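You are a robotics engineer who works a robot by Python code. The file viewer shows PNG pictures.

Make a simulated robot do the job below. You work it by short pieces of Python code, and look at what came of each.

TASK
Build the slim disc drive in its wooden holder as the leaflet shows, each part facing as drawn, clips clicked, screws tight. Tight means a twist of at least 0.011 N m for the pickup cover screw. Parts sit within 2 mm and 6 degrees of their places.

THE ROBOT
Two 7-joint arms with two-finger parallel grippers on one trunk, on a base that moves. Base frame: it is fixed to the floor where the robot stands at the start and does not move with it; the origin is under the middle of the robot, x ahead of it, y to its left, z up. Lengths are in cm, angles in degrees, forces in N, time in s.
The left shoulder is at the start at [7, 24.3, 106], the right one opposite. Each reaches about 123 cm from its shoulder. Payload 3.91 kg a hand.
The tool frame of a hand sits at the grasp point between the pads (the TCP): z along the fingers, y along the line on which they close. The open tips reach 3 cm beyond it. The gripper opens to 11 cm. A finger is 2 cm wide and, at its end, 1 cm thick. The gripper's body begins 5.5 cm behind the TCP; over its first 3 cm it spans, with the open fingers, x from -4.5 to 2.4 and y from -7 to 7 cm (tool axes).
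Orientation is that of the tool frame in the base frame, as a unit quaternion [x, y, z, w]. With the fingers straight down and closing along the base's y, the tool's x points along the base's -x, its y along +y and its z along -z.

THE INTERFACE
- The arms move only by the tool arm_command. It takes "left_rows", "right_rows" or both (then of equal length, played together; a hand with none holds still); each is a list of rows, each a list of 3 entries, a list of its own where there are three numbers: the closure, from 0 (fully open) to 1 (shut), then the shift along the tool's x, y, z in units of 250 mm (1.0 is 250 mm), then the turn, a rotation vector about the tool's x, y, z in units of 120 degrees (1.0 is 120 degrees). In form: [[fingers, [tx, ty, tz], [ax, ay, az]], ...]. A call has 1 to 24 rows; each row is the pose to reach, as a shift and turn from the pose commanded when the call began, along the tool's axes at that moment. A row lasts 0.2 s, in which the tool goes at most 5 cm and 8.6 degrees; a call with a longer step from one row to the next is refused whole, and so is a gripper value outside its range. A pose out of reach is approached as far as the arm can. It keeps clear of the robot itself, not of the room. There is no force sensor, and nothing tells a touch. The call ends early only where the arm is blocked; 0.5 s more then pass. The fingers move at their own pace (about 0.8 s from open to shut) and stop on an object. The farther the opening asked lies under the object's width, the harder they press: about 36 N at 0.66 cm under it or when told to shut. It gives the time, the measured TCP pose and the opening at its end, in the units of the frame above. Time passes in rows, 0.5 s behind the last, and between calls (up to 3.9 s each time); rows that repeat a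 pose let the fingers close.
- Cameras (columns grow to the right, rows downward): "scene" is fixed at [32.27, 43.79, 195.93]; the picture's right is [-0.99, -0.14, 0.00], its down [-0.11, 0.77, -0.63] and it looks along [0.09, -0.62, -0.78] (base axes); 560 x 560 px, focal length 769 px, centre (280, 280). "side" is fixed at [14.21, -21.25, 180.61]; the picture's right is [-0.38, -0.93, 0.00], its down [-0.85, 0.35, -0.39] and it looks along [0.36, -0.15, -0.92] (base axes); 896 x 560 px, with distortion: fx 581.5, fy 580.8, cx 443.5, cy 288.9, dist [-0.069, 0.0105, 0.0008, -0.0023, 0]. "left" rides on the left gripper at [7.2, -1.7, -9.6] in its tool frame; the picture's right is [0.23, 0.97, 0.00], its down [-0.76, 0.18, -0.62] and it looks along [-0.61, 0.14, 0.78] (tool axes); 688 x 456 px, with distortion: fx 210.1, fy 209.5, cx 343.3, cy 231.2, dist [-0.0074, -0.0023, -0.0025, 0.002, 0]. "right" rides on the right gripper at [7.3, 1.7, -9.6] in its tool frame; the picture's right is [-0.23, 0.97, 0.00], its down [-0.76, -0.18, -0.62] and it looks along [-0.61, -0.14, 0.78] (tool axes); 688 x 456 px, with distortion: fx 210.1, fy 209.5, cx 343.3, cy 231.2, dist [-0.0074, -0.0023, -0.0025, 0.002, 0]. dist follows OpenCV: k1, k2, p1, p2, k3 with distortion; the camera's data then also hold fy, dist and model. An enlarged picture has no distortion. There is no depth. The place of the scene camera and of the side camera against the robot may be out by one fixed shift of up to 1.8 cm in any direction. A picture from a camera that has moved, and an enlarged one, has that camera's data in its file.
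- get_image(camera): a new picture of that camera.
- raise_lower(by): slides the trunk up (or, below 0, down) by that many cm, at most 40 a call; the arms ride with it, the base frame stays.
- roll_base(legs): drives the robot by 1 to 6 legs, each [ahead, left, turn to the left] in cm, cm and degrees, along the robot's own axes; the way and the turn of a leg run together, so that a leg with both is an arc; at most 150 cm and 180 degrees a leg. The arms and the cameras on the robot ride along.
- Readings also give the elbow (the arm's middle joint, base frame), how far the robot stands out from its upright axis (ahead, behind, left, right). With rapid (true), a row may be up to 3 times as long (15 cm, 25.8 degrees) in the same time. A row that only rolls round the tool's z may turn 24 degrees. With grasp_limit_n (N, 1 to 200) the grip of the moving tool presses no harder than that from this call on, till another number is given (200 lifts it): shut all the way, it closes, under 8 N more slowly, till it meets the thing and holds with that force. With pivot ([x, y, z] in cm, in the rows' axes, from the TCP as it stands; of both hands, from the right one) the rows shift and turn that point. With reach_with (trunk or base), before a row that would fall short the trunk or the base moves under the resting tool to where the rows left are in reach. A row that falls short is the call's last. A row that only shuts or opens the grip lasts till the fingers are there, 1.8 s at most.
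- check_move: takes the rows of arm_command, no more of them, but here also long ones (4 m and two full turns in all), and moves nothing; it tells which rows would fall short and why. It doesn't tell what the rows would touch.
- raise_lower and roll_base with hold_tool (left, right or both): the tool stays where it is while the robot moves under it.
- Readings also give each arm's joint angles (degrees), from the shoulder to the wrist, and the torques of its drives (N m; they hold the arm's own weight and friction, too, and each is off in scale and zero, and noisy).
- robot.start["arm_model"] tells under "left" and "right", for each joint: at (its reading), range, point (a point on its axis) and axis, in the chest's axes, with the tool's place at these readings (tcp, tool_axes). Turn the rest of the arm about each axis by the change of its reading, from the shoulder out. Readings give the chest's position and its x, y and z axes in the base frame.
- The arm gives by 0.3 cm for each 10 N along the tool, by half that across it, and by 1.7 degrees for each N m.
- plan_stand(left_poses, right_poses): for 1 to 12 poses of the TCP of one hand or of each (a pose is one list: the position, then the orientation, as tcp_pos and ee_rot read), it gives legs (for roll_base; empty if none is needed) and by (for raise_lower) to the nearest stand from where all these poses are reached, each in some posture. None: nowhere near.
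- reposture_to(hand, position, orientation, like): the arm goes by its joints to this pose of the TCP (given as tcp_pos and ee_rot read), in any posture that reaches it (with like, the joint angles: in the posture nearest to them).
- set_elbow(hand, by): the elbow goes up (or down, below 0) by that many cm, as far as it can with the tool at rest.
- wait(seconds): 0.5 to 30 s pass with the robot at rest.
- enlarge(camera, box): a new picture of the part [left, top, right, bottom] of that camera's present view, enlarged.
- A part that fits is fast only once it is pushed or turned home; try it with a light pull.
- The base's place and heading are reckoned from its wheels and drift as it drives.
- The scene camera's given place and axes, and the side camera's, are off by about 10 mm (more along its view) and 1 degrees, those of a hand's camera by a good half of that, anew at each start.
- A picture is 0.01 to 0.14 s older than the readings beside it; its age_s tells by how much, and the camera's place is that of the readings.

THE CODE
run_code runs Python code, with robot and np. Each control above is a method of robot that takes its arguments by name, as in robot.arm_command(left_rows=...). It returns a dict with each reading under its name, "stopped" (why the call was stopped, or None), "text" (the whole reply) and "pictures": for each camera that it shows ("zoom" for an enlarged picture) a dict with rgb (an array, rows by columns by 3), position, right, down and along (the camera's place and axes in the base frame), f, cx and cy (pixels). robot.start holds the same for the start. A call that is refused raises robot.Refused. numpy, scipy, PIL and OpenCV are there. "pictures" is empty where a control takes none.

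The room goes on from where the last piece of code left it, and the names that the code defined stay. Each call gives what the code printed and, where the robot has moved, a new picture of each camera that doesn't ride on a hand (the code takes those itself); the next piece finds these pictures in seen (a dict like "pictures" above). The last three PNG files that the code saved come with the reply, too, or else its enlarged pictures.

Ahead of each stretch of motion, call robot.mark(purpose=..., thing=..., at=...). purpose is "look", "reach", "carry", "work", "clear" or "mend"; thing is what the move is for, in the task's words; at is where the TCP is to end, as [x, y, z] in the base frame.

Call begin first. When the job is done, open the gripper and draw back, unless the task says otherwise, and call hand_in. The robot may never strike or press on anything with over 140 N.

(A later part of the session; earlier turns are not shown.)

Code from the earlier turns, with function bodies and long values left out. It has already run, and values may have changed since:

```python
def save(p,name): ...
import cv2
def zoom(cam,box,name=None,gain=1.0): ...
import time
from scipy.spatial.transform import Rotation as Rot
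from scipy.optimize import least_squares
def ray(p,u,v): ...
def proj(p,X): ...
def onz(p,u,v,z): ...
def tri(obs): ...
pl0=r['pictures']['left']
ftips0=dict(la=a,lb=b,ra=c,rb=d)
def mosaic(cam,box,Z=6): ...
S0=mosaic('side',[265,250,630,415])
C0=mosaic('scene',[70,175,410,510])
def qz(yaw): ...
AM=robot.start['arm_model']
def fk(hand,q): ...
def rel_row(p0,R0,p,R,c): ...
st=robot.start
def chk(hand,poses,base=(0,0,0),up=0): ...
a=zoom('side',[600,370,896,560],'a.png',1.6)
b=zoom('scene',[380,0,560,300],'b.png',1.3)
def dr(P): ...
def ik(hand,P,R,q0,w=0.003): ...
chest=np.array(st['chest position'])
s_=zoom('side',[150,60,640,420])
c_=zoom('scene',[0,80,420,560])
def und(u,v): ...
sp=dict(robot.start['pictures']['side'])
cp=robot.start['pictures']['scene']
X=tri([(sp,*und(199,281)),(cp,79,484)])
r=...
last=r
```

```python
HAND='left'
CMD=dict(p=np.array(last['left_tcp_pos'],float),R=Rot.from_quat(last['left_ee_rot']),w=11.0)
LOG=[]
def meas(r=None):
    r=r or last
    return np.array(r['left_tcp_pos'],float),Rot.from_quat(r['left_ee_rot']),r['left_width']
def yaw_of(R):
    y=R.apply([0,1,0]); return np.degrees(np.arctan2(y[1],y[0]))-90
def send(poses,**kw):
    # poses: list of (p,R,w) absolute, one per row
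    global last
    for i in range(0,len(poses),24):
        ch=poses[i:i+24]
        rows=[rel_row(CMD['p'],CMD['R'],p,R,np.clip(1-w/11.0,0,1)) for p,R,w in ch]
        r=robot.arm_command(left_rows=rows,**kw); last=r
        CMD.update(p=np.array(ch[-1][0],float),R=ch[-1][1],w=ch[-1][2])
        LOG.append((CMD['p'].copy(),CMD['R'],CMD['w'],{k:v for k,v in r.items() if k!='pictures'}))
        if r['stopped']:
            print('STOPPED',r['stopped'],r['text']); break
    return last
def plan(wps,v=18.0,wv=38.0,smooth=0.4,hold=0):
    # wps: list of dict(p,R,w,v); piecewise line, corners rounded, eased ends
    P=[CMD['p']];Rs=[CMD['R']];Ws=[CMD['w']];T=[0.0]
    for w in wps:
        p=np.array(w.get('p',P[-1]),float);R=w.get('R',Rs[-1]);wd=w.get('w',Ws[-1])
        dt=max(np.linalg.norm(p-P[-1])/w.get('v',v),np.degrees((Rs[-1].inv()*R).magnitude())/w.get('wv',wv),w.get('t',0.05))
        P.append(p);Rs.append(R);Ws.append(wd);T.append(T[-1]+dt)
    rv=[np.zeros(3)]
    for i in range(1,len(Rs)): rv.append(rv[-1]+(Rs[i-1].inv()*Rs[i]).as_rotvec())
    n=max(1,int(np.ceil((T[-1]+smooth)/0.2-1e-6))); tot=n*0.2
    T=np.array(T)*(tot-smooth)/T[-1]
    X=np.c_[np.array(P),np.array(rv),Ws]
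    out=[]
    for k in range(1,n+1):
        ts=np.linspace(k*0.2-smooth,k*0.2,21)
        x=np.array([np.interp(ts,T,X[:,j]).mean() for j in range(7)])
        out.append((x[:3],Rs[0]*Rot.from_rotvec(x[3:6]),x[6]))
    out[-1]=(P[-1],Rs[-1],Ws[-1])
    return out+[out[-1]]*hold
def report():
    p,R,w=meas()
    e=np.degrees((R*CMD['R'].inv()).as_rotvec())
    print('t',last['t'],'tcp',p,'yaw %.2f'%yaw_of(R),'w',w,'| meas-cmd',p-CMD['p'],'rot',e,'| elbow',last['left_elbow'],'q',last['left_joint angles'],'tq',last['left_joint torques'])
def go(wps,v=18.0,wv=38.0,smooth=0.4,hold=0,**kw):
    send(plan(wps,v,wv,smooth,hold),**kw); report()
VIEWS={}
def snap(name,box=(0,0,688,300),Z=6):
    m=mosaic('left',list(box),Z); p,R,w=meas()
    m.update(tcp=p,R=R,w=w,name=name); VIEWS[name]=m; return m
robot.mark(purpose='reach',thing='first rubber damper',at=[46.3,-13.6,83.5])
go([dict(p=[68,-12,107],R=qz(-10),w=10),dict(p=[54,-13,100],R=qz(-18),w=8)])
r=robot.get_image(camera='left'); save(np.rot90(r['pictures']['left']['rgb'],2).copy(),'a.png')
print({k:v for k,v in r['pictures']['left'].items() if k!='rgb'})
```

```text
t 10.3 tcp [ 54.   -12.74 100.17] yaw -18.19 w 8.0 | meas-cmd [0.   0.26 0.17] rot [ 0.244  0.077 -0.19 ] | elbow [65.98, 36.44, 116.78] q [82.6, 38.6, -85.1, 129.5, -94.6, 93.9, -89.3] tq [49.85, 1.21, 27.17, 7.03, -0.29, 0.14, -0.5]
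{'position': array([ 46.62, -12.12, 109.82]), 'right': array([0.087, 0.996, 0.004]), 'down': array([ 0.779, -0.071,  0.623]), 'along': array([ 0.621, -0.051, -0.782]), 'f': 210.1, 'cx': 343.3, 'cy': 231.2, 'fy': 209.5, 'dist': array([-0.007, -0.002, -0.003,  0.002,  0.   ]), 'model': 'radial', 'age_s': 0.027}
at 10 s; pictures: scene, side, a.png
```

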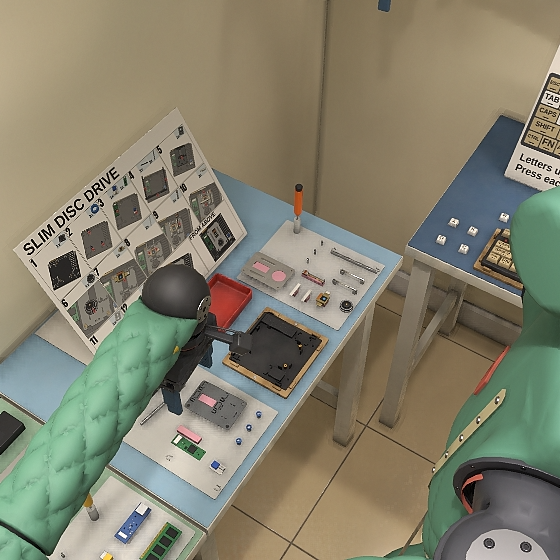

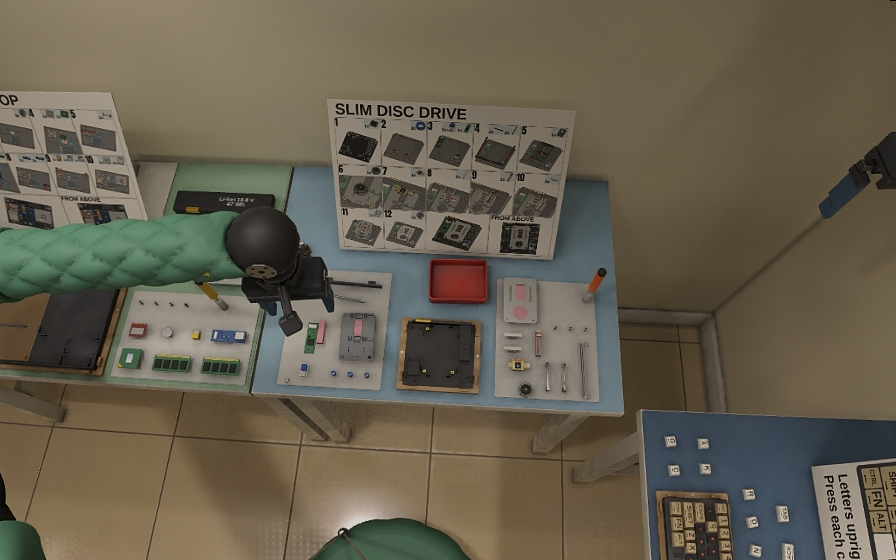

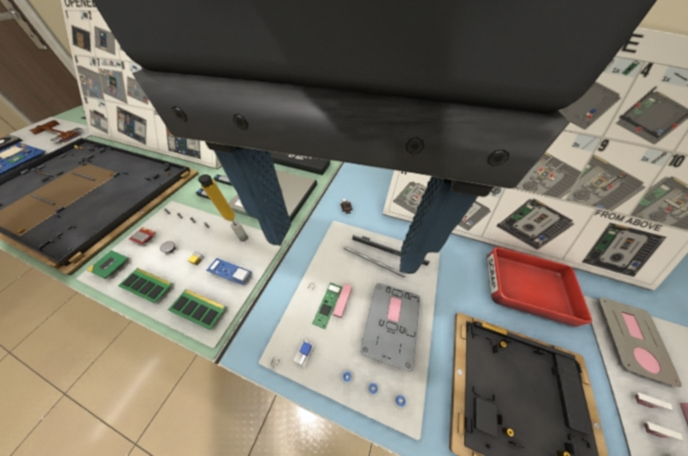

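```python
t0=time.time()
V1=snap('V1',(0,0,600,270)); print(time.time()-t0,V1['rgb'].shape)
S1=mosaic('side',[225,235,375,345]); C1=mosaic('scene',[140,330,240,425])
go([dict(p=[47.5,-13.6,91],R=qz(-25),w=4.5)])
V2=snap('V2',(0,0,600,270))
save(cv2.resize(np.rot90(V2['rgb'],2).copy(),None,fx=0.5,fy=0.5,interpolation=cv2.INTER_AREA),'a.png')
```

```text
29.92797088623047 (1721, 3720, 3)
t 12.5 tcp [ 47.4  -13.43  91.18] yaw -24.82 w 4.49 | meas-cmd [-0.1   0.17  0.18] rot [-0.248 -0.062  0.178] | elbow [65.58, 33.46, 110.37] q [75.9, 35.4, -91.2, 133.4, -105.4, 90.8, -88.4] tq [46.4, 1.37, 24.53, 8.8, -0.38, 0.0, -0.55]
at 12 s; pictures: scene, side, a.png
```

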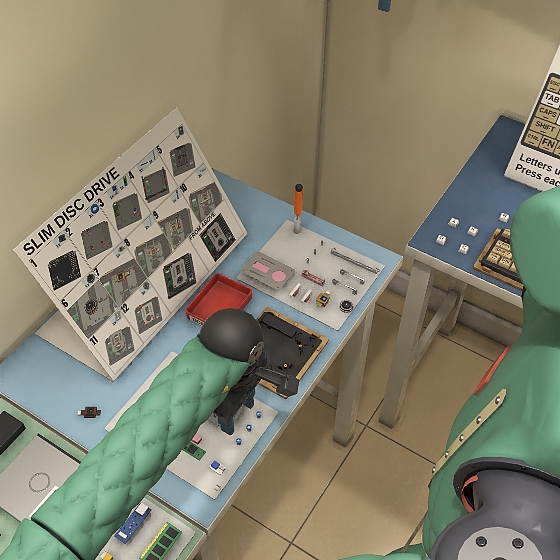

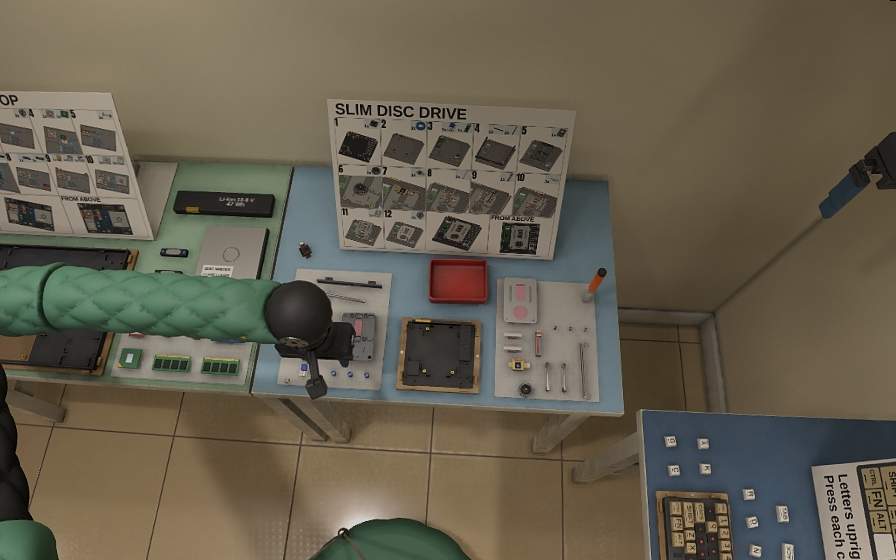

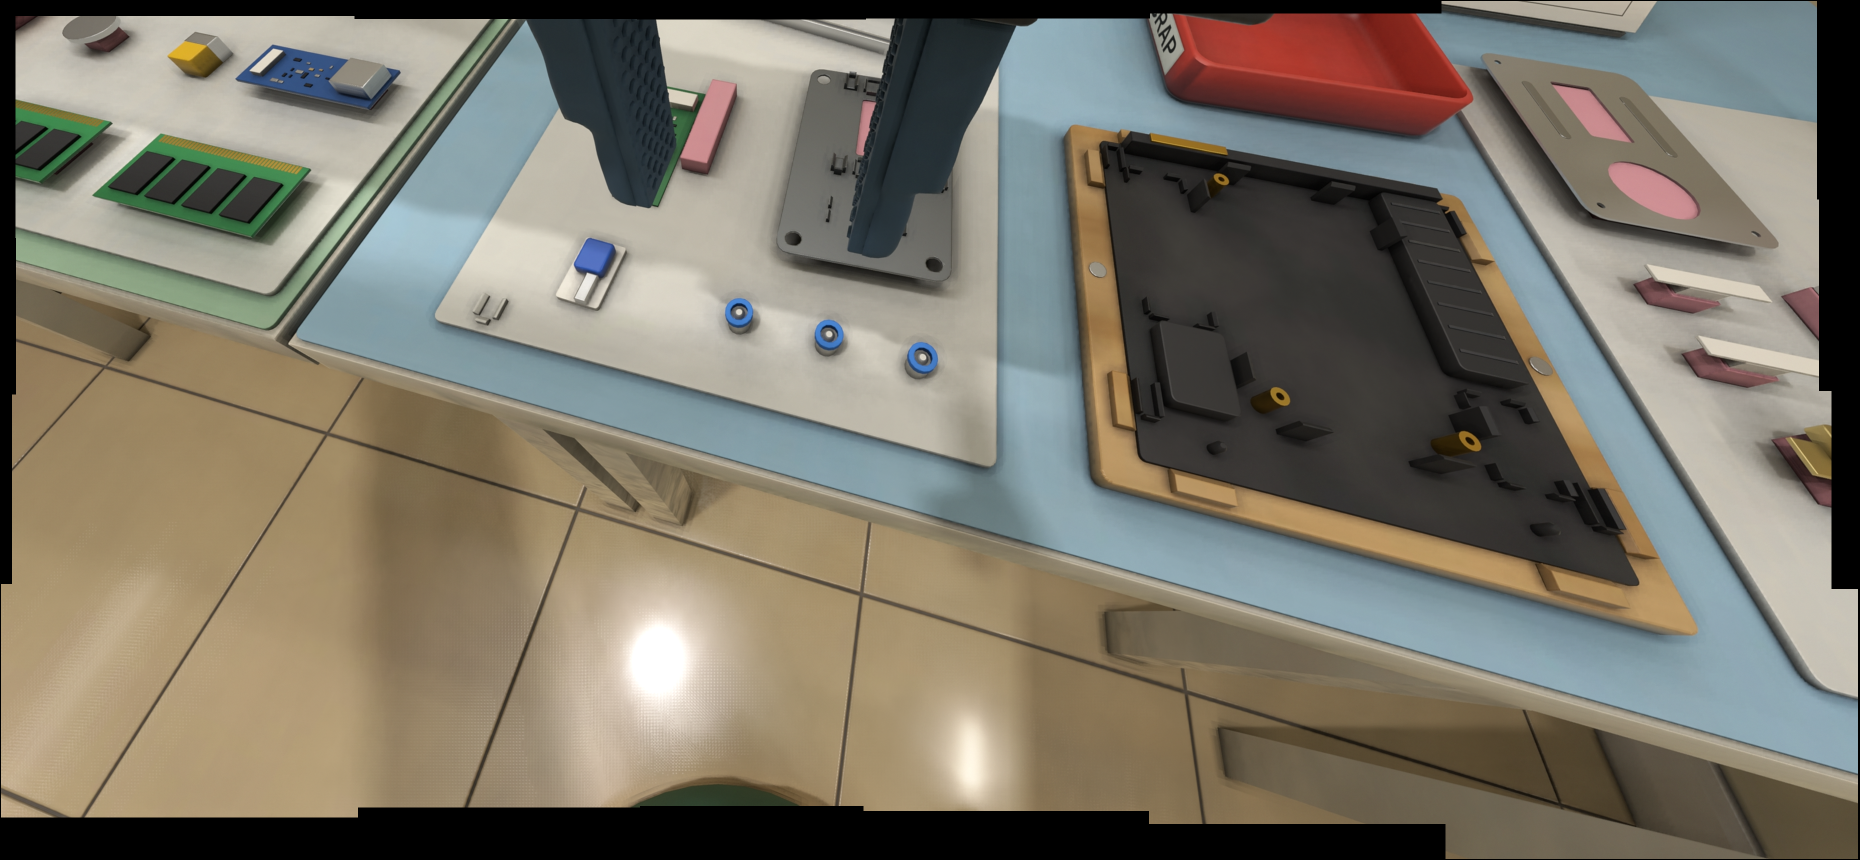

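```python
def camT(v):
    return np.array(v['position'],float), Rot.from_matrix(np.array([v['right'],v['down'],v['along']],float).T)
def setT(v,t,R):
    M=R.as_matrix(); v['position']=np.array(t); v['right'],v['down'],v['along']=M[:,0],M[:,1],M[:,2]
for v in (V1,V2):
    t,R=camT(v); v['nom']=(t,R)
    print(v['R'].inv().apply(t-v['tcp']), (v['R'].inv()*R).as_matrix().T.ravel())
def crop(v,u,vv,half=60,sc=4,gain=1.0,marks=(),gamma=1.0,step=20):
    im=v['rgb']; u0=int(round(u-half)); v0=int(round(vv-half))
    M=np.array([[sc,0,-sc*u0],[0,sc,-sc*v0]],float)
    o=cv2.warpAffine(im,M,(2*half*sc,2*half*sc),flags=cv2.INTER_CUBIC)
    o=np.clip(255*(o/255.*gain)**gamma,0,255).astype(np.uint8).copy()
    for x in range(-(-u0//step)*step,u0+2*half,step):
        cv2.line(o,((x-u0)*sc,0),((x-u0)*sc,8),(255,255,0),1); cv2.putText(o,str(x),((x-u0)*sc-14,20),0,0.35,(255,255,0),1)
    for y in range(-(-v0//step)*step,v0+2*half,step):
        cv2.line(o,(0,(y-v0)*sc),(8,(y-v0)*sc),(255,255,0),1); cv2.putText(o,str(y),(10,(y-v0)*sc+4),0,0.35,(255,255,0),1)
    for m in marks:
        cv2.drawMarker(o,(int(round((m[0]-u0)*sc)),int(round((m[1]-v0)*sc))),(255,0,0),cv2.MARKER_CROSS,9,1)
    return o
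def t2w(v,X): return v['tcp']+v['R'].apply(X)
ims=[]
for v in (V1,V2):
    row=[]
    for s in(-1,1):
        pts=proj(v,t2w(v,np.array([[1,s*v['w']/2,3],[-1,s*v['w']/2,3]])))
        row.append(crop(v,*pts.mean(0),half=130,sc=3,gamma=0.6,marks=pts))
    ims.append(np.hstack(row))
save(np.vstack(ims),'a.png')
```

```text
[ 7.23  -1.68  -9.637] [ 0.228  0.974  0.    -0.761  0.178 -0.624 -0.608  0.142  0.781]
[ 7.205 -1.858 -9.584] [ 0.23   0.973 -0.001 -0.762  0.179 -0.623 -0.606  0.144  0.782]
at 12 s; pictures: a.png
```

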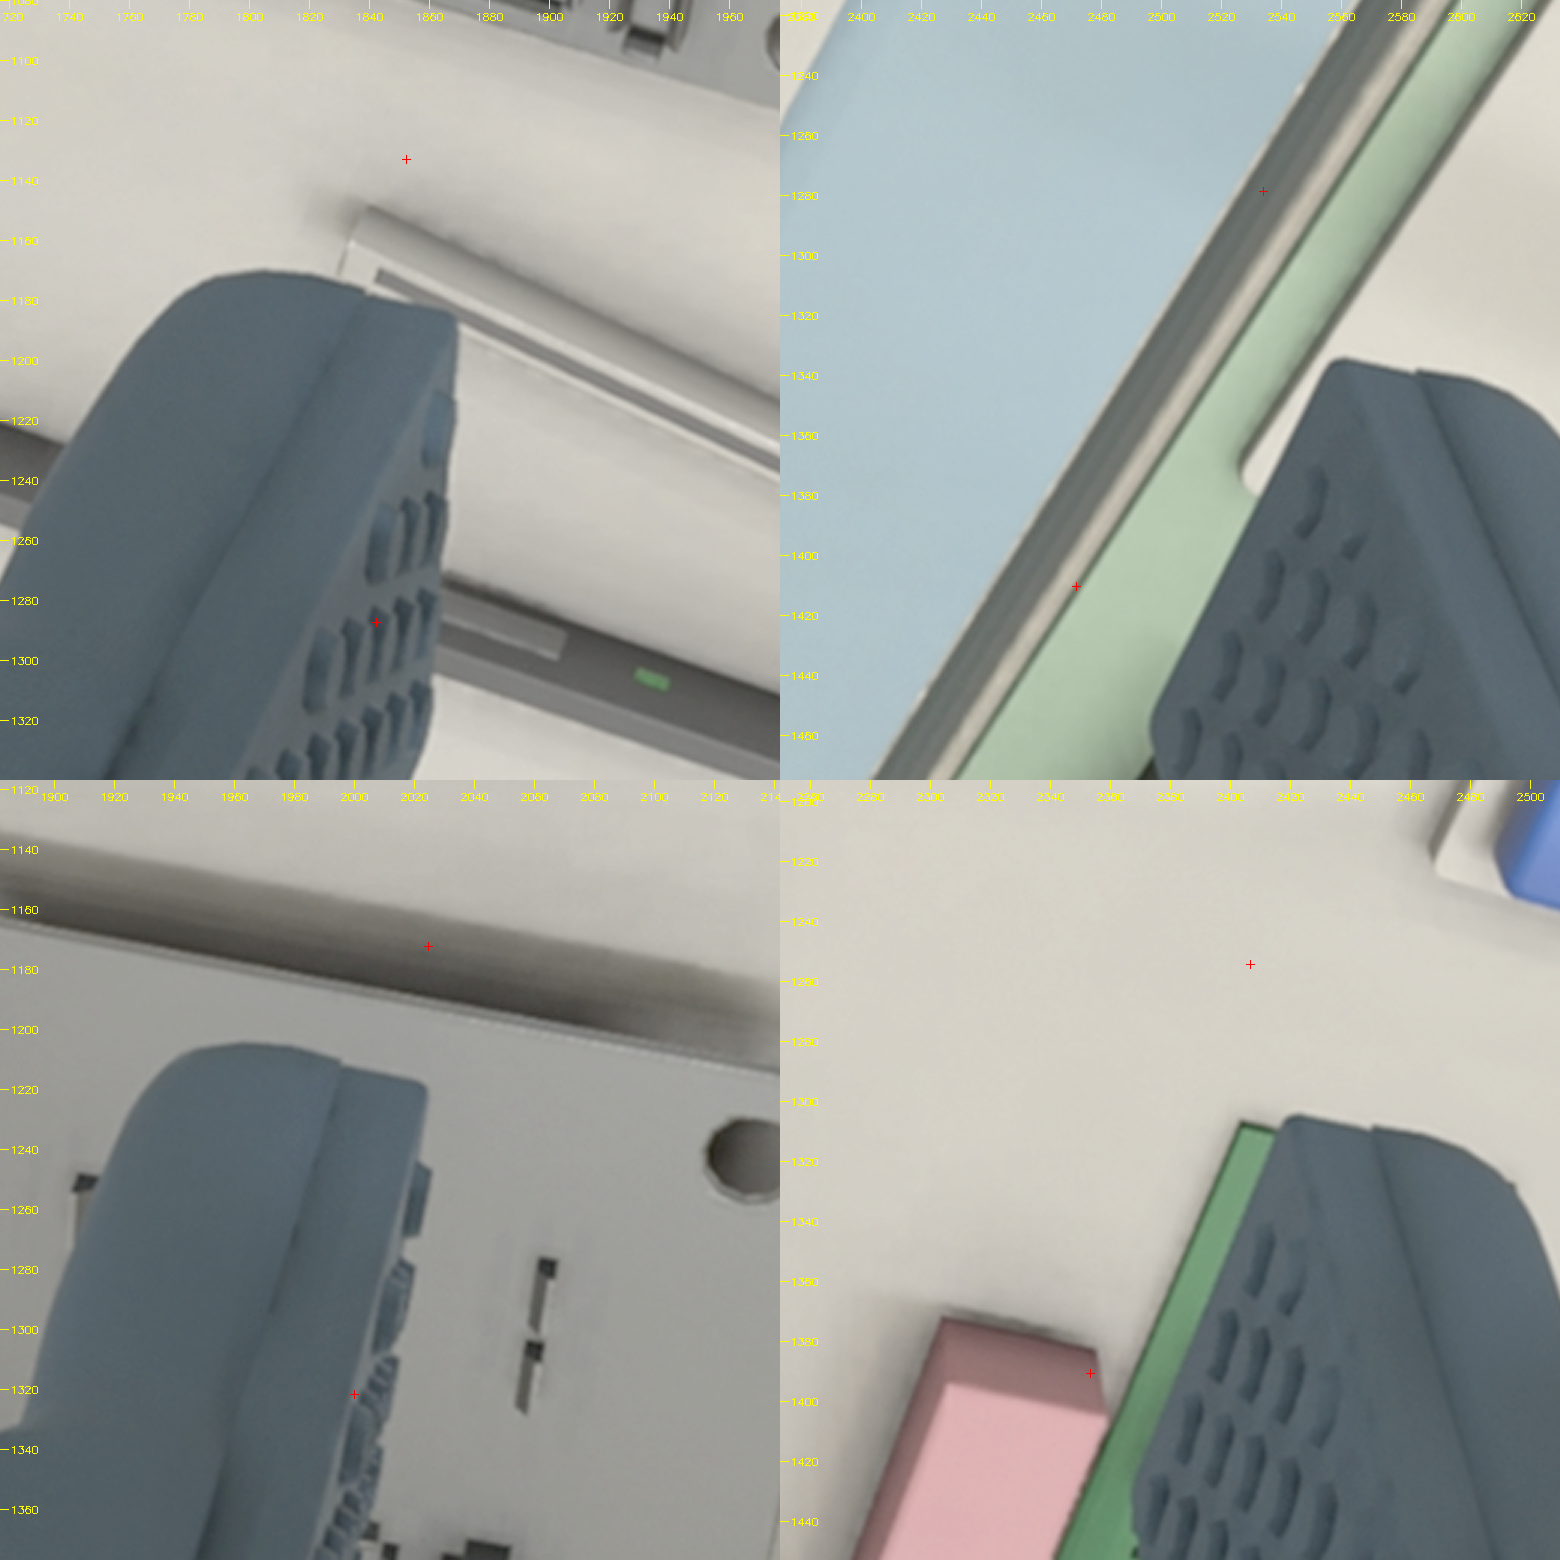

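```python
for i in range(3):
    r=robot.wait(seconds=0.5); p,R,w=meas(r)
    g=robot.get_image(camera='left')['pictures']['left']; t,Rc=camT(g)
    print(r['t'],p,r['left_ee_rot'],w,t,g['along'],R.inv().apply(t-p),r['left_joint angles'],r['left_joint torques'],r['chest position'],r['robot x, y, heading'])
print(V2['position'],V2['along'],V2['tcp'])
print(repr(r['left_tcp_pos']),repr(g['position'][0]),repr(g['along'][0]))
last=r
```

```text
13.0 [ 47.45 -13.44  91.21] [0.215, 0.977, -0.002, 0.001] 4.49 [ 40.2  -12.06 100.76] [ 0.61  -0.128 -0.782] [ 7.133 -1.824 -9.564] [75.8, 35.5, -91.2, 133.3, -105.3, 90.8, -88.5] [45.79, 1.92, 25.1, 8.86, -0.25, 0.34, -0.25] [0.72, -0.74, 121.94] [0.36, -0.23, -18.4]
13.5 [ 47.45 -13.44  91.22] [0.215, 0.977, -0.002, 0.001] 4.49 [ 40.2  -12.06 100.76] [ 0.61  -0.128 -0.782] [ 7.133 -1.824 -9.554] [75.8, 35.5, -91.2, 133.3, -105.3, 90.8, -88.5] [48.03, 0.71, 24.42, 8.94, -0.39, 0.28, -0.59] [0.72, -0.74, 121.94] [0.36, -0.23, -18.4]
14.0 [ 47.45 -13.44  91.22] [0.215, 0.977, -0.002, 0.001] 4.49 [ 40.2  -12.06 100.76] [ 0.61  -0.128 -0.782] [ 7.133 -1.824 -9.554] [75.9, 35.5, -91.2, 133.3, -105.3, 90.8, -88.5] [47.15, -0.66, 24.15, 9.36, -0.53, 0.2, -0.47] [0.72, -0.73, 121.94] [0.36, -0.23, -18.4]
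[ 40.07 -12.05 100.75] [ 0.611 -0.127 -0.781] [ 47.4  -13.43  91.18]
[47.45, -13.44, 91.22] np.float64(40.2) np.float64(0.6101)
at 14 s; pictures: scene, side
```

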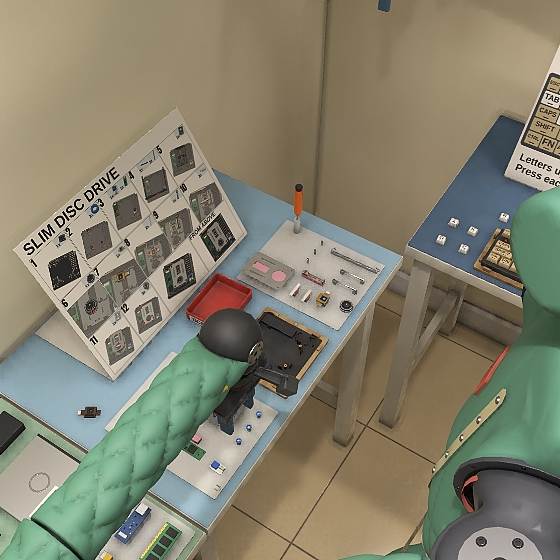

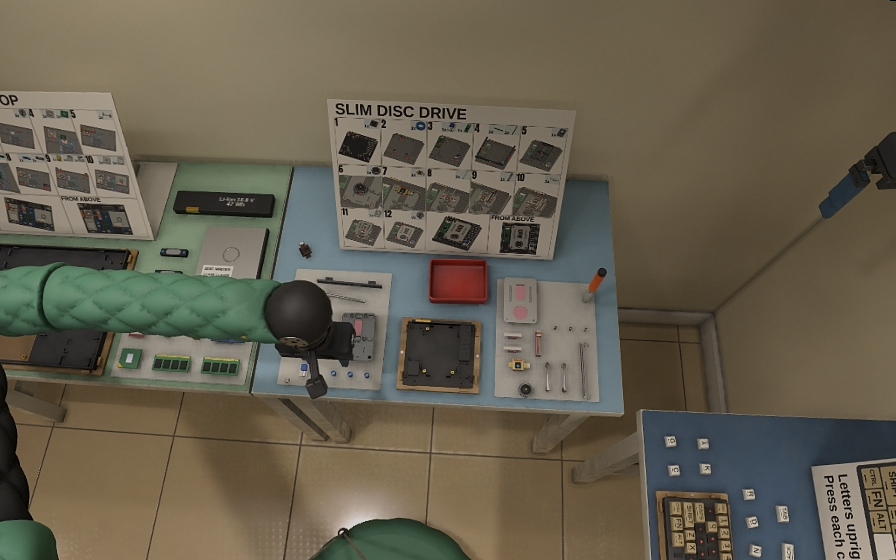

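```python
def toview(src,dst):
    # resample src into dst's pixel grid (same camera)
    s=dst['f']/src['f']; M=np.array([[s,0,dst['cx']-s*src['cx']],[0,s,dst['cy']-s*src['cy']]])
    return cv2.warpAffine(src['rgb'],M,dst['rgb'].shape[1::-1],flags=cv2.INTER_CUBIC)
for box in ([290,130,404,206],[150,100,264,176],[290,190,404,266]):
    z=zoom('left',box); o=toview(V2,z)
    g=lambda im: cv2.cvtColor(im,cv2.COLOR_RGB2GRAY).astype(np.float32)
    print(cv2.phaseCorrelate(g(o),g(z['rgb']),cv2.createHanningWindow(z['rgb'].shape[1::-1],cv2.CV_32F)),z['position'])
```

```text
((0.6795449256947563, -2.887247925731913), 0.9143544970618354) [ 40.2  -12.06 100.76]
((-2.1257707284087815, -3.974498509948205), 0.9490411408742269) [ 40.2  -12.06 100.76]
((0.2538015975277972, -1.219679734979593), 0.9145574931745176) [ 40.2  -12.06 100.76]
at 14 s; pictures: 193_zoom.png, 194_zoom.png, 195_zoom.png
```

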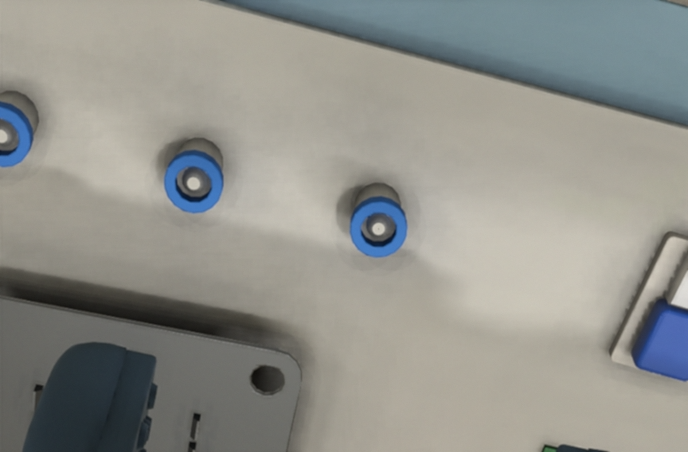

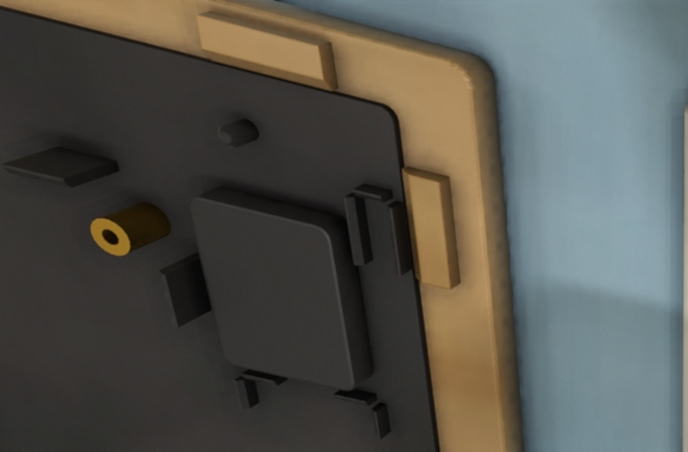

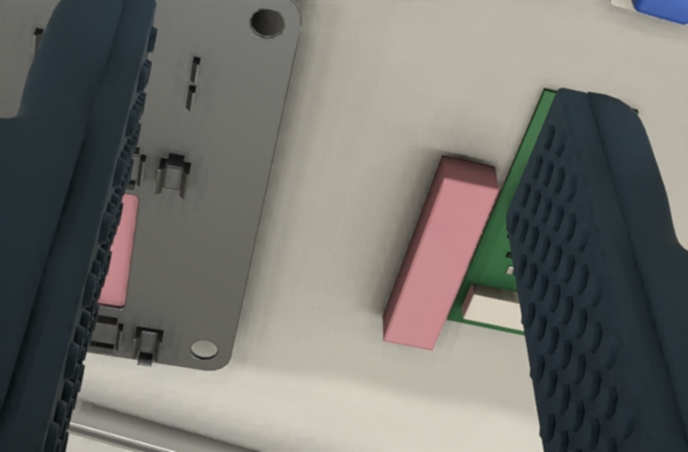

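```python
S0['name']='S0';C0['name']='C0'
for v in(S0,C0): v['nom']=camT(v)
VIEWS.update(S0=S0,C0=C0)
OBS={}
def addobs(vn,d,fn=lambda u,v:(u,v)):
    for k,(u,v) in d.items(): OBS[(vn,k)]=np.array(fn(u,v),float)
addobs('S0',dict(d1=(415,743),d2=(514,748),d3=(614,754),wl=(825,615),wr=(1277,640),p1=(978,476),p2=(960,728),p3=(1127,737),fh1=(488,398),fh2=(466,644),fh3=(631,646),ch1=(1456,185),ch2=(1452,418),ch3=(1613,427),sp=(1569,840),s1=(1748,467),s2=(1838,471),s3=(1930,476),bh1=(388,180),bh2=(646,203),cc=(1533,380),cap=(2031,134)))
k=2047/1932
addobs('C0',dict(d1=(959,1510),d2=(1017,1433),d3=(1073,1357),wl=(1051,1149),wr=(1285,847),p1=(1013,968),p2=(1224,1083),p3=(1309,972),fh1=(672,1309),fh2=(894,1429),fh3=(984,1301),ch1=(987,541),ch2=(1182,639),ch3=(1260,544),sp=(1572,734),s1=(1352,480),s2=(1393,429),s3=(1434,380),bh1=(391,1304),bh2=(570,1112),cc=(1187,574),cap=(1302,65)),lambda u,v:(u*k,v*k))
H2,W2=V2['rgb'].shape[:2]
addobs('V2',dict(d1=(738,313),d2=(829,334),d3=(922,357),wl=(1097,269),wr=(1541,365),p1=(1221,180),p2=(1280,396),p3=(1470,441),fh1=(824,79),fh2=(792,238),fh3=(934,264),ch1=(1497,62),ch2=(1602,205),ch3=(1756,234)),lambda u,v:(W2-1-2*u,H2-1-2*v))
save(cv2.resize(np.rot90(V1['rgb'],2).copy(),None,fx=0.5,fy=0.5,interpolation=cv2.INTER_AREA),'a.png')
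# finger corners, finer
la,lb=ftips0['la'],ftips0['lb']
save(np.vstack([np.hstack([crop(la,415,125,50,6,gamma=.6),crop(la,415,260,50,6,gamma=.6)]),np.hstack([crop(lb,260,125,50,6,gamma=.6),crop(lb,195,235,50,6,gamma=.6)])]),'b.png')
```

```text
at 14 s; pictures: a.png, b.png
```

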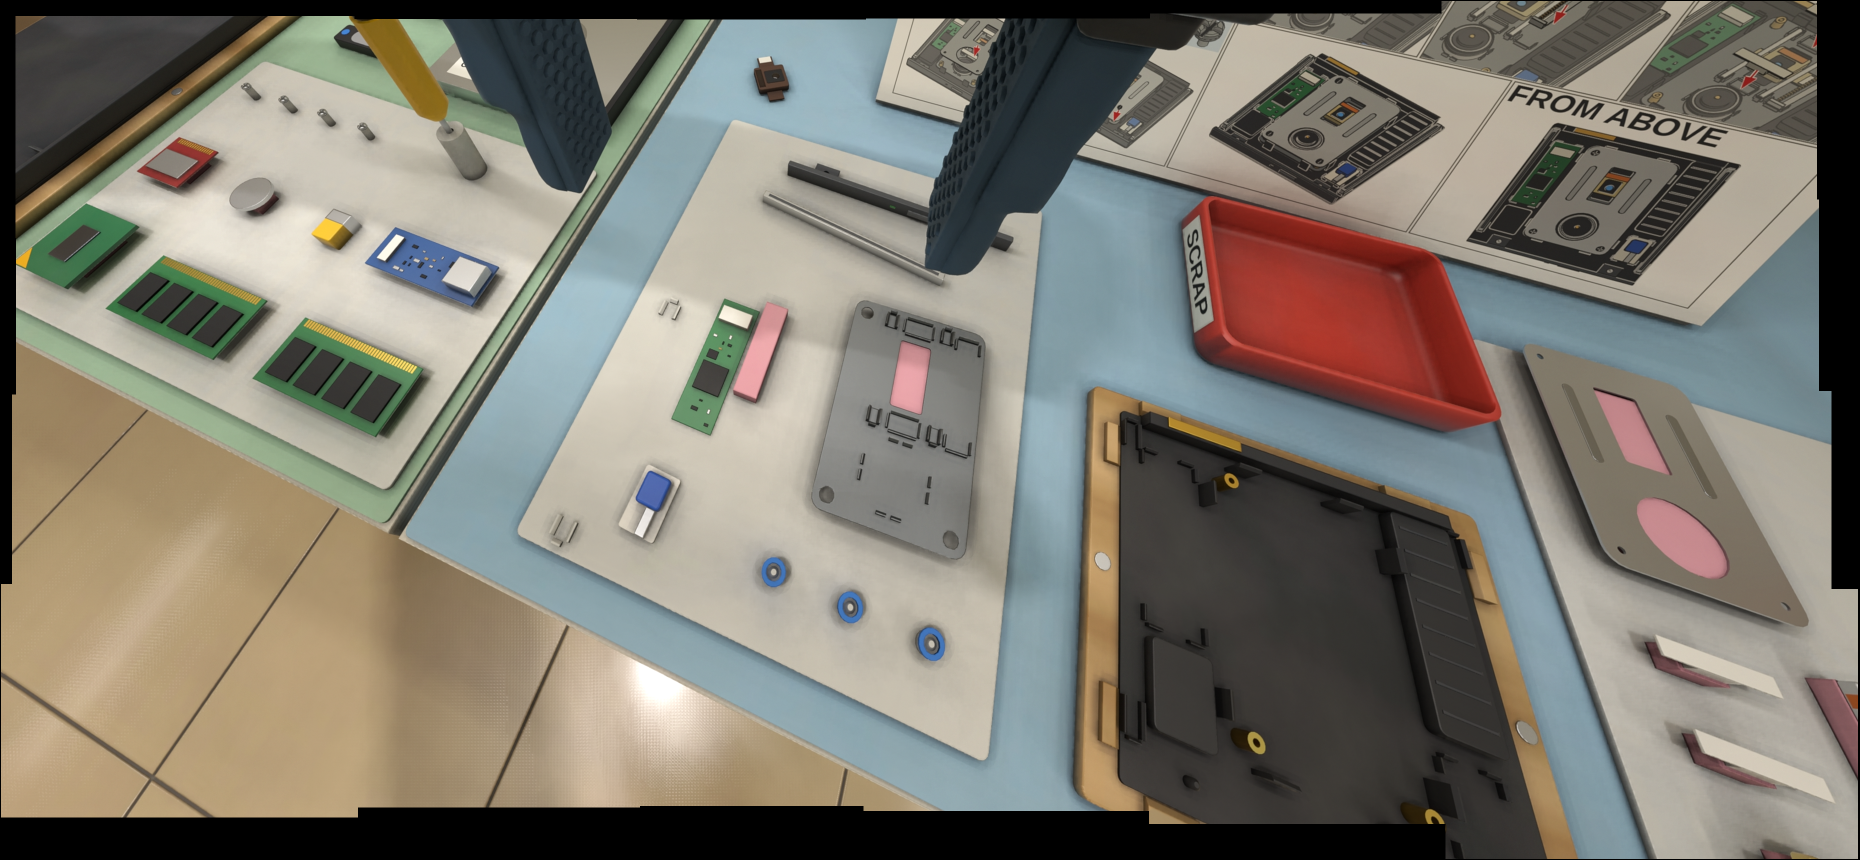

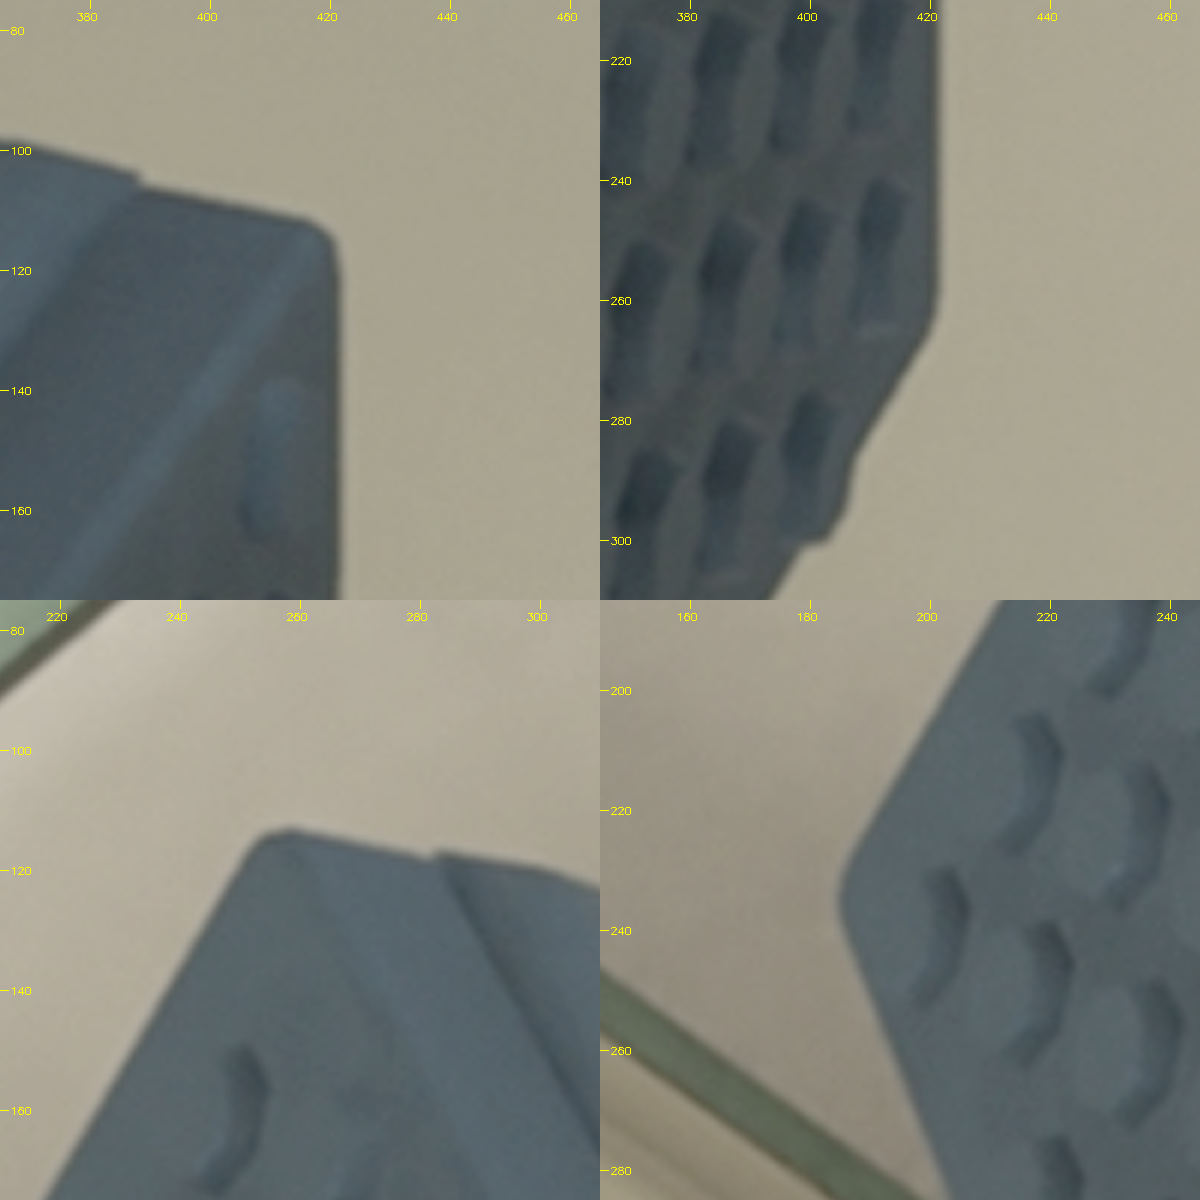

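```python
addobs('V1',dict(d1=(773,572),d2=(850,607),d3=(931,643),wl=(1102,561),wr=(1526,732),p1=(1231,481),p2=(1257,742),fh1=(867,313),fh2=(826,494),fh3=(950,540),ch1=(1539,356),ch2=(1621,550),ch3=(1786,606)),lambda u,v:(W2-1-2*u,H2-1-2*v))
nrm=lambda v,u,vv: np.array([(u-v['cx'])/v['f'],(vv-v['cy'])/v['f']])
FOBS=[(-1,1,11.04,nrm(la,421.7,112.6)),(-1,-1,11.04,nrm(la,421.7,263.5)),(1,1,11.04,nrm(lb,253.7,111.9)),(1,-1,11.04,nrm(lb,183.5,234.4)),
      (-1,1,8.0,nrm(V1,1870,1185.5)),(1,1,8.0,nrm(V1,2557,1333)),(1,-1,8.0,nrm(V1,2495,1457)),(-1,1,4.49,nrm(V2,2025,1218)),(1,1,4.49,nrm(V2,2418.5,1303))]
MT0=np.array([7.2,-1.72,-9.6]); MR0=(V1['R'].inv()*V1['nom'][1])
MR0=Rot.concatenate([V1['R'].inv()*V1['nom'][1],V2['R'].inv()*V2['nom'][1],Rot.from_quat(st['left_ee_rot']).inv()*camT(pl0)[1]]).mean()
MOUNT=dict(t=MT0.copy(),R=MR0,a=1.0,e=0.0)
LM={}
LEVEL=[['d1','d2','d3'],['p1','p2','p3'],['wl','wr'],['fh1','fh2','fh3'],['ch1','ch2','ch3'],['s1','s2','s3']]
def ba(names,sig=1.0,verbose=True,sp=0.07,sr=0.2):
    lms=sorted({k for (vn,k) in OBS if vn in names and sum((n,k) in OBS for n in names)>=2})
    for k in lms:
        if k not in LM: LM[k]=tri([(VIEWS[n],*OBS[(n,k)]) for n in names if (n,k) in OBS])[0]
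    li={k:i for i,k in enumerate(lms)}
    ob={n:[k for k in lms if (n,k) in OBS] for n in names}
    def unpack(x):
        mt=MT0+x[:3]; mR=MR0*Rot.from_rotvec(np.radians(x[3:6])); a,e=1+x[6],x[7]
        cams={}
        for i,n in enumerate(names):
            d=x[8+6*i:14+6*i]; v=VIEWS[n]; dR=Rot.from_rotvec(np.radians(d[3:]))
            if 'tcp' in v:
                R=dR*v['R']; p=v['tcp']+d[:3]; cams[n]=(p+R.apply(mt),R*mR,p,R)
            else: cams[n]=(v['nom'][0]+d[:3],dR*v['nom'][1])
        return mt,mR,a,e,cams,x[8+6*len(names):].reshape(-1,3)
    def f(x,show=False):
        mt,mR,a,e,cams,X=unpack(x); out=[x[:3]/0.6,x[3:6]/0.7,[x[6]/0.1,x[7]/0.05]]
        for i,n in enumerate(names):
            v=VIEWS[n]; d=x[8+6*i:14+6*i]
            out.append(d/np.array([sp]*3+[sr]*3 if 'tcp' in v else [1.5]*3+[1.5]*3))
            if not ob[n]: continue
            Y=cams[n][1].inv().apply(X[[li[k] for k in ob[n]]]-cams[n][0])
            rs=Y[:,:2]/Y[:,2:]*v['f']+[v['cx'],v['cy']]-np.array([OBS[(n,k)] for k in ob[n]])
            if show: print(n,'rms %.2f'%np.sqrt((rs**2).mean()),'d',d,{k:tuple(np.round(r_,1).tolist()) for k,r_ in zip(ob[n],rs) if np.abs(r_).max()>1.5*sig})
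            out.append(rs.ravel()/(sig*(1 if 'tcp' in v else 0.5)))
        fr=[]
        for s,sx,w,uv in FOBS:
            Y=mR.inv().apply(np.array([sx*a,s*(w/2+e),3.0])-mt); fr.append((Y[:2]/Y[2]-uv)*1250)
        if show: print('finger res',np.round(np.array(fr).ravel(),1))
        out.append(np.array(fr).ravel()/1.0)
        for g in LEVEL:
            g=[k for k in g if k in li]
            if len(g)>1: z=X[[li[k] for k in g],2]; out.append((z-z.mean())/0.01)
        return np.concatenate(out)
    x0=np.r_[np.zeros(8+6*len(names)),np.array([LM[k] for k in lms]).ravel()]
    s=least_squares(f,x0,loss='soft_l1',f_scale=2.0,x_scale='jac')
    mt,mR,a,e,cams,X=unpack(s.x); MOUNT.update(t=mt,R=mR,a=a,e=e)
    for k in lms: LM[k]=X[li[k]]
    for n in names:
        setT(VIEWS[n],*cams[n][:2])
        if 'tcp' in VIEWS[n]: VIEWS[n]['tp'],VIEWS[n]['tR']=cams[n][2:]
    if verbose:
        f(s.x,True); sd=np.sqrt(np.diag(np.linalg.inv(s.jac.T@s.jac)))
        print('mount',mt,s.x[3:6],'a,e',a,e,'sd',sd[:8])
ba(['S0','C0','V1','V2'],sig=2.0)
for k,v in LM.items(): print(k,v)
```

```text
S0 rms 0.31 d [ 0.138  0.556  0.922 -0.248 -0.761  0.239] {}
C0 rms 0.33 d [ 0.843  0.911  0.395 -0.112  0.131 -0.299] {}
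V1 rms 0.50 d [-0.017 -0.011 -0.023 -0.021 -0.063 -0.015] {}
V2 rms 0.69 d [ 0.015  0.008  0.021  0.032 -0.024  0.049] {}
finger res [-0.2  0.3 -0.2  0.5  0.8  0.3 -0.2 -0.2  0.1 -0.9 -0.5  0.2 -0.5 -0.8  0.5  0.2  0.2  0.3]
mount [ 7.782 -1.856 -9.5  ] [-0.045 -0.782 -0.568] a,e 0.9786095084996399 0.11494613532436523 sd [0.056 0.05  0.051 0.224 0.187 0.064 0.006 0.014]
bh1 [ 65.306 -17.597  81.093]
bh2 [ 61.485 -24.948  81.061]
cap [ 43.14  -61.16   93.455]
cc [ 45.317 -48.347  81.627]
ch1 [ 52.252 -48.887  81.619]
ch2 [ 45.111 -45.524  81.622]
ch3 [ 43.01  -49.979  81.62 ]
d1 [ 47.234 -12.853  81.642]
d2 [ 45.979 -15.534  81.642]
d3 [ 44.725 -18.21   81.642]
fh1 [ 56.816 -18.258  81.619]
fh2 [ 49.564 -15.191  81.619]
fh3 [ 47.648 -19.744  81.62 ]
p1 [ 48.564 -31.255  82.27 ]
p2 [ 41.455 -27.91   82.27 ]
p3 [ 39.348 -32.347  82.27 ]
s1 [ 40.234 -53.184  81.73 ]
s2 [ 39.082 -55.677  81.731]
s3 [ 37.888 -58.183  81.73 ]
sp [ 31.845 -43.21   81.713]
wl [ 46.511 -25.472  81.257]
wr [ 40.714 -37.776  81.256]
at 14 s; pictures: none, as the robot has not moved
```

```python
from scipy import ndimage as ndi
TF={}
def setTF():
    d=LM['wr']-LM['wl']; a=np.degrees(np.arctan2(d[1],d[0]))
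    TF['R']=Rot.from_euler('z',a,degrees=True); TF['o']=np.r_[((LM['wr']+LM['wl'])/2)[:2],0]; TF['yaw']=a+90
setTF()
def W(P): return TF['R'].apply(np.array(P,float))+TF['o']
def T(P): return TF['R'].inv().apply(np.array(P,float)-TF['o'])
def samp(v,X,order=1):
    uv=proj(v,X).astype(np.float32)
    return cv2.remap(v['rgb'],uv[...,0],uv[...,1],cv2.INTER_CUBIC)
def ortho(v,box,z,ppc=100,gamma=1.0,gain=1.0,grid=0.5,marks=(),polys=()):
    x0,y0,x1,y1=box
    xs=x0+np.arange(int((x1-x0)*ppc))/ppc; ys=y1-np.arange(int((y1-y0)*ppc))/ppc
    G=np.stack([*np.meshgrid(xs,ys),np.full((len(ys),len(xs)),z)],-1)
    o=samp(v,W(G.reshape(-1,3)).reshape(G.shape))
    o=np.clip(255*(o/255.*gain)**gamma,0,255).astype(np.uint8).copy()
    def px(P):
        if len(P)==3:
            c=T(v['position']); P=np.array(P); P=c+(P-c)*(z-c[2])/(P[2]-c[2])
        return (int(round((P[0]-x0)*ppc)),int(round((y1-P[1])*ppc)))
    if grid:
        for x in np.arange(np.ceil(x0/grid)*grid,x1,grid):
            u=int(round((x-x0)*ppc)); cv2.line(o,(u,0),(u,7),(255,255,0),1); cv2.putText(o,'%g'%round(x,2),(u-10,19),0,0.35,(255,255,0),1)
        for y in np.arange(np.ceil(y0/grid)*grid,y1,grid):
            u=int(round((y1-y)*ppc)); cv2.line(o,(0,u),(7,u),(255,255,0),1); cv2.putText(o,'%g'%round(y,2),(9,u+4),0,0.35,(255,255,0),1)
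    for m in marks: cv2.drawMarker(o,px(m),(255,0,0),cv2.MARKER_CROSS,9,1)
    for pl in polys: cv2.polylines(o,[np.array([px(m) for m in pl])],True,(0,255,0),1,cv2.LINE_AA)
    cv2.putText(o,'%s z=%.2f'%(v.get('name',''),z),(30,o.shape[0]-6),0,0.45,(0,255,255),1)
    return o
def circle(P,r,n=40):
    a=np.linspace(0,2*np.pi,n,endpoint=False); return np.array(P,float)+np.c_[r*np.cos(a),r*np.sin(a),0*a]
def circfit(v,P,r,band=0.05,fixr=False,chan=None,sign=0):
    P=np.array(P,float); a=np.linspace(0,2*np.pi,72,endpoint=False); D=np.c_[np.cos(a),np.sin(a),0*a]
    for it,b in enumerate((band,band*0.7,band*0.5)):
        rs=np.arange(r-b,r+b,0.002)
        G=P+D[:,None,:]*rs[None,:,None]
        I=samp(v,W(G.reshape(-1,3)).reshape(G.shape)).astype(float)
        if chan is not None: I=(I@np.array(chan,float))[...,None]
        g=ndi.gaussian_filter1d(I,4,axis=1,order=1,mode='nearest')
        g=np.linalg.norm(g,axis=2) if not sign else sign*g.sum(2)
        j=g.argmax(1); wgt=np.clip(g.max(1),0,None); wgt=np.clip(wgt/max(1e-6,np.percentile(wgt,60)),0,1)
        E=(P+D*rs[j][:,None])[:,:2]
        s=least_squares(lambda x:wgt*(np.linalg.norm(E-x[:2],axis=1)-(r if fixr else x[2])),[P[0],P[1],r],loss='cauchy',f_scale=0.005)
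        P[:2]=s.x[:2]
        if not fixr: r=s.x[2]
    q=np.mean(np.abs(np.linalg.norm(E-P[:2],axis=1)-r)<0.012)
    return P,r,q
for k,v in LM.items(): print(k,T(v))
def sheet(ims,n):
    h=max(i.shape[0] for i in ims); w=max(i.shape[1] for i in ims)
    ims=[np.pad(i,((0,h-i.shape[0]),(0,w-i.shape[1]),(0,0))) for i in ims]
    while len(ims)%n: ims.append(ims[0]*0)
    return np.vstack([np.hstack(ims[i:i+n]) for i in range(0,len(ims),n)])
def around(P,h): return (P[0]-h,P[1]-h,P[0]+h,P[1]+h)
save(sheet([ortho(VIEWS[n],around(T(LM[k]),1.2),LM[k][2],180,gamma=.7) for k in('d1','p2','fh2') for n in('S0','C0','V1','V2')],4),'a.png')
```

```text
bh1 [-21.935  13.646  81.093]
bh2 [-13.656  13.323  81.061]
cap [26.921 12.161 93.455]
cc [14.402  8.669 81.627]
ch1 [11.934 15.173 81.619]
ch2 [11.936  7.28  81.622]
ch3 [16.862  7.278 81.62 ]
d1 [-18.524  -4.725  81.642]
d2 [-15.564  -4.717  81.642]
d3 [-12.609  -4.711  81.642]
fh1 [-17.718   6.247  81.619]
fh2 [-17.402  -1.62   81.619]
fh3 [-12.466  -1.412  81.62 ]
p1 [-2.443  4.322 82.27 ]
p2 [-2.44  -3.535 82.27 ]
p3 [ 2.472 -3.549 82.27 ]
s1 [20.944  6.132 81.73 ]
s2 [23.69   6.154 81.731]
s3 [26.466  6.141 81.73 ]
sp [15.497 -5.708 81.713]
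wl [-6.801 -0.    81.257]
wr [ 6.801 -0.    81.256]
at 14 s; pictures: a.png
```

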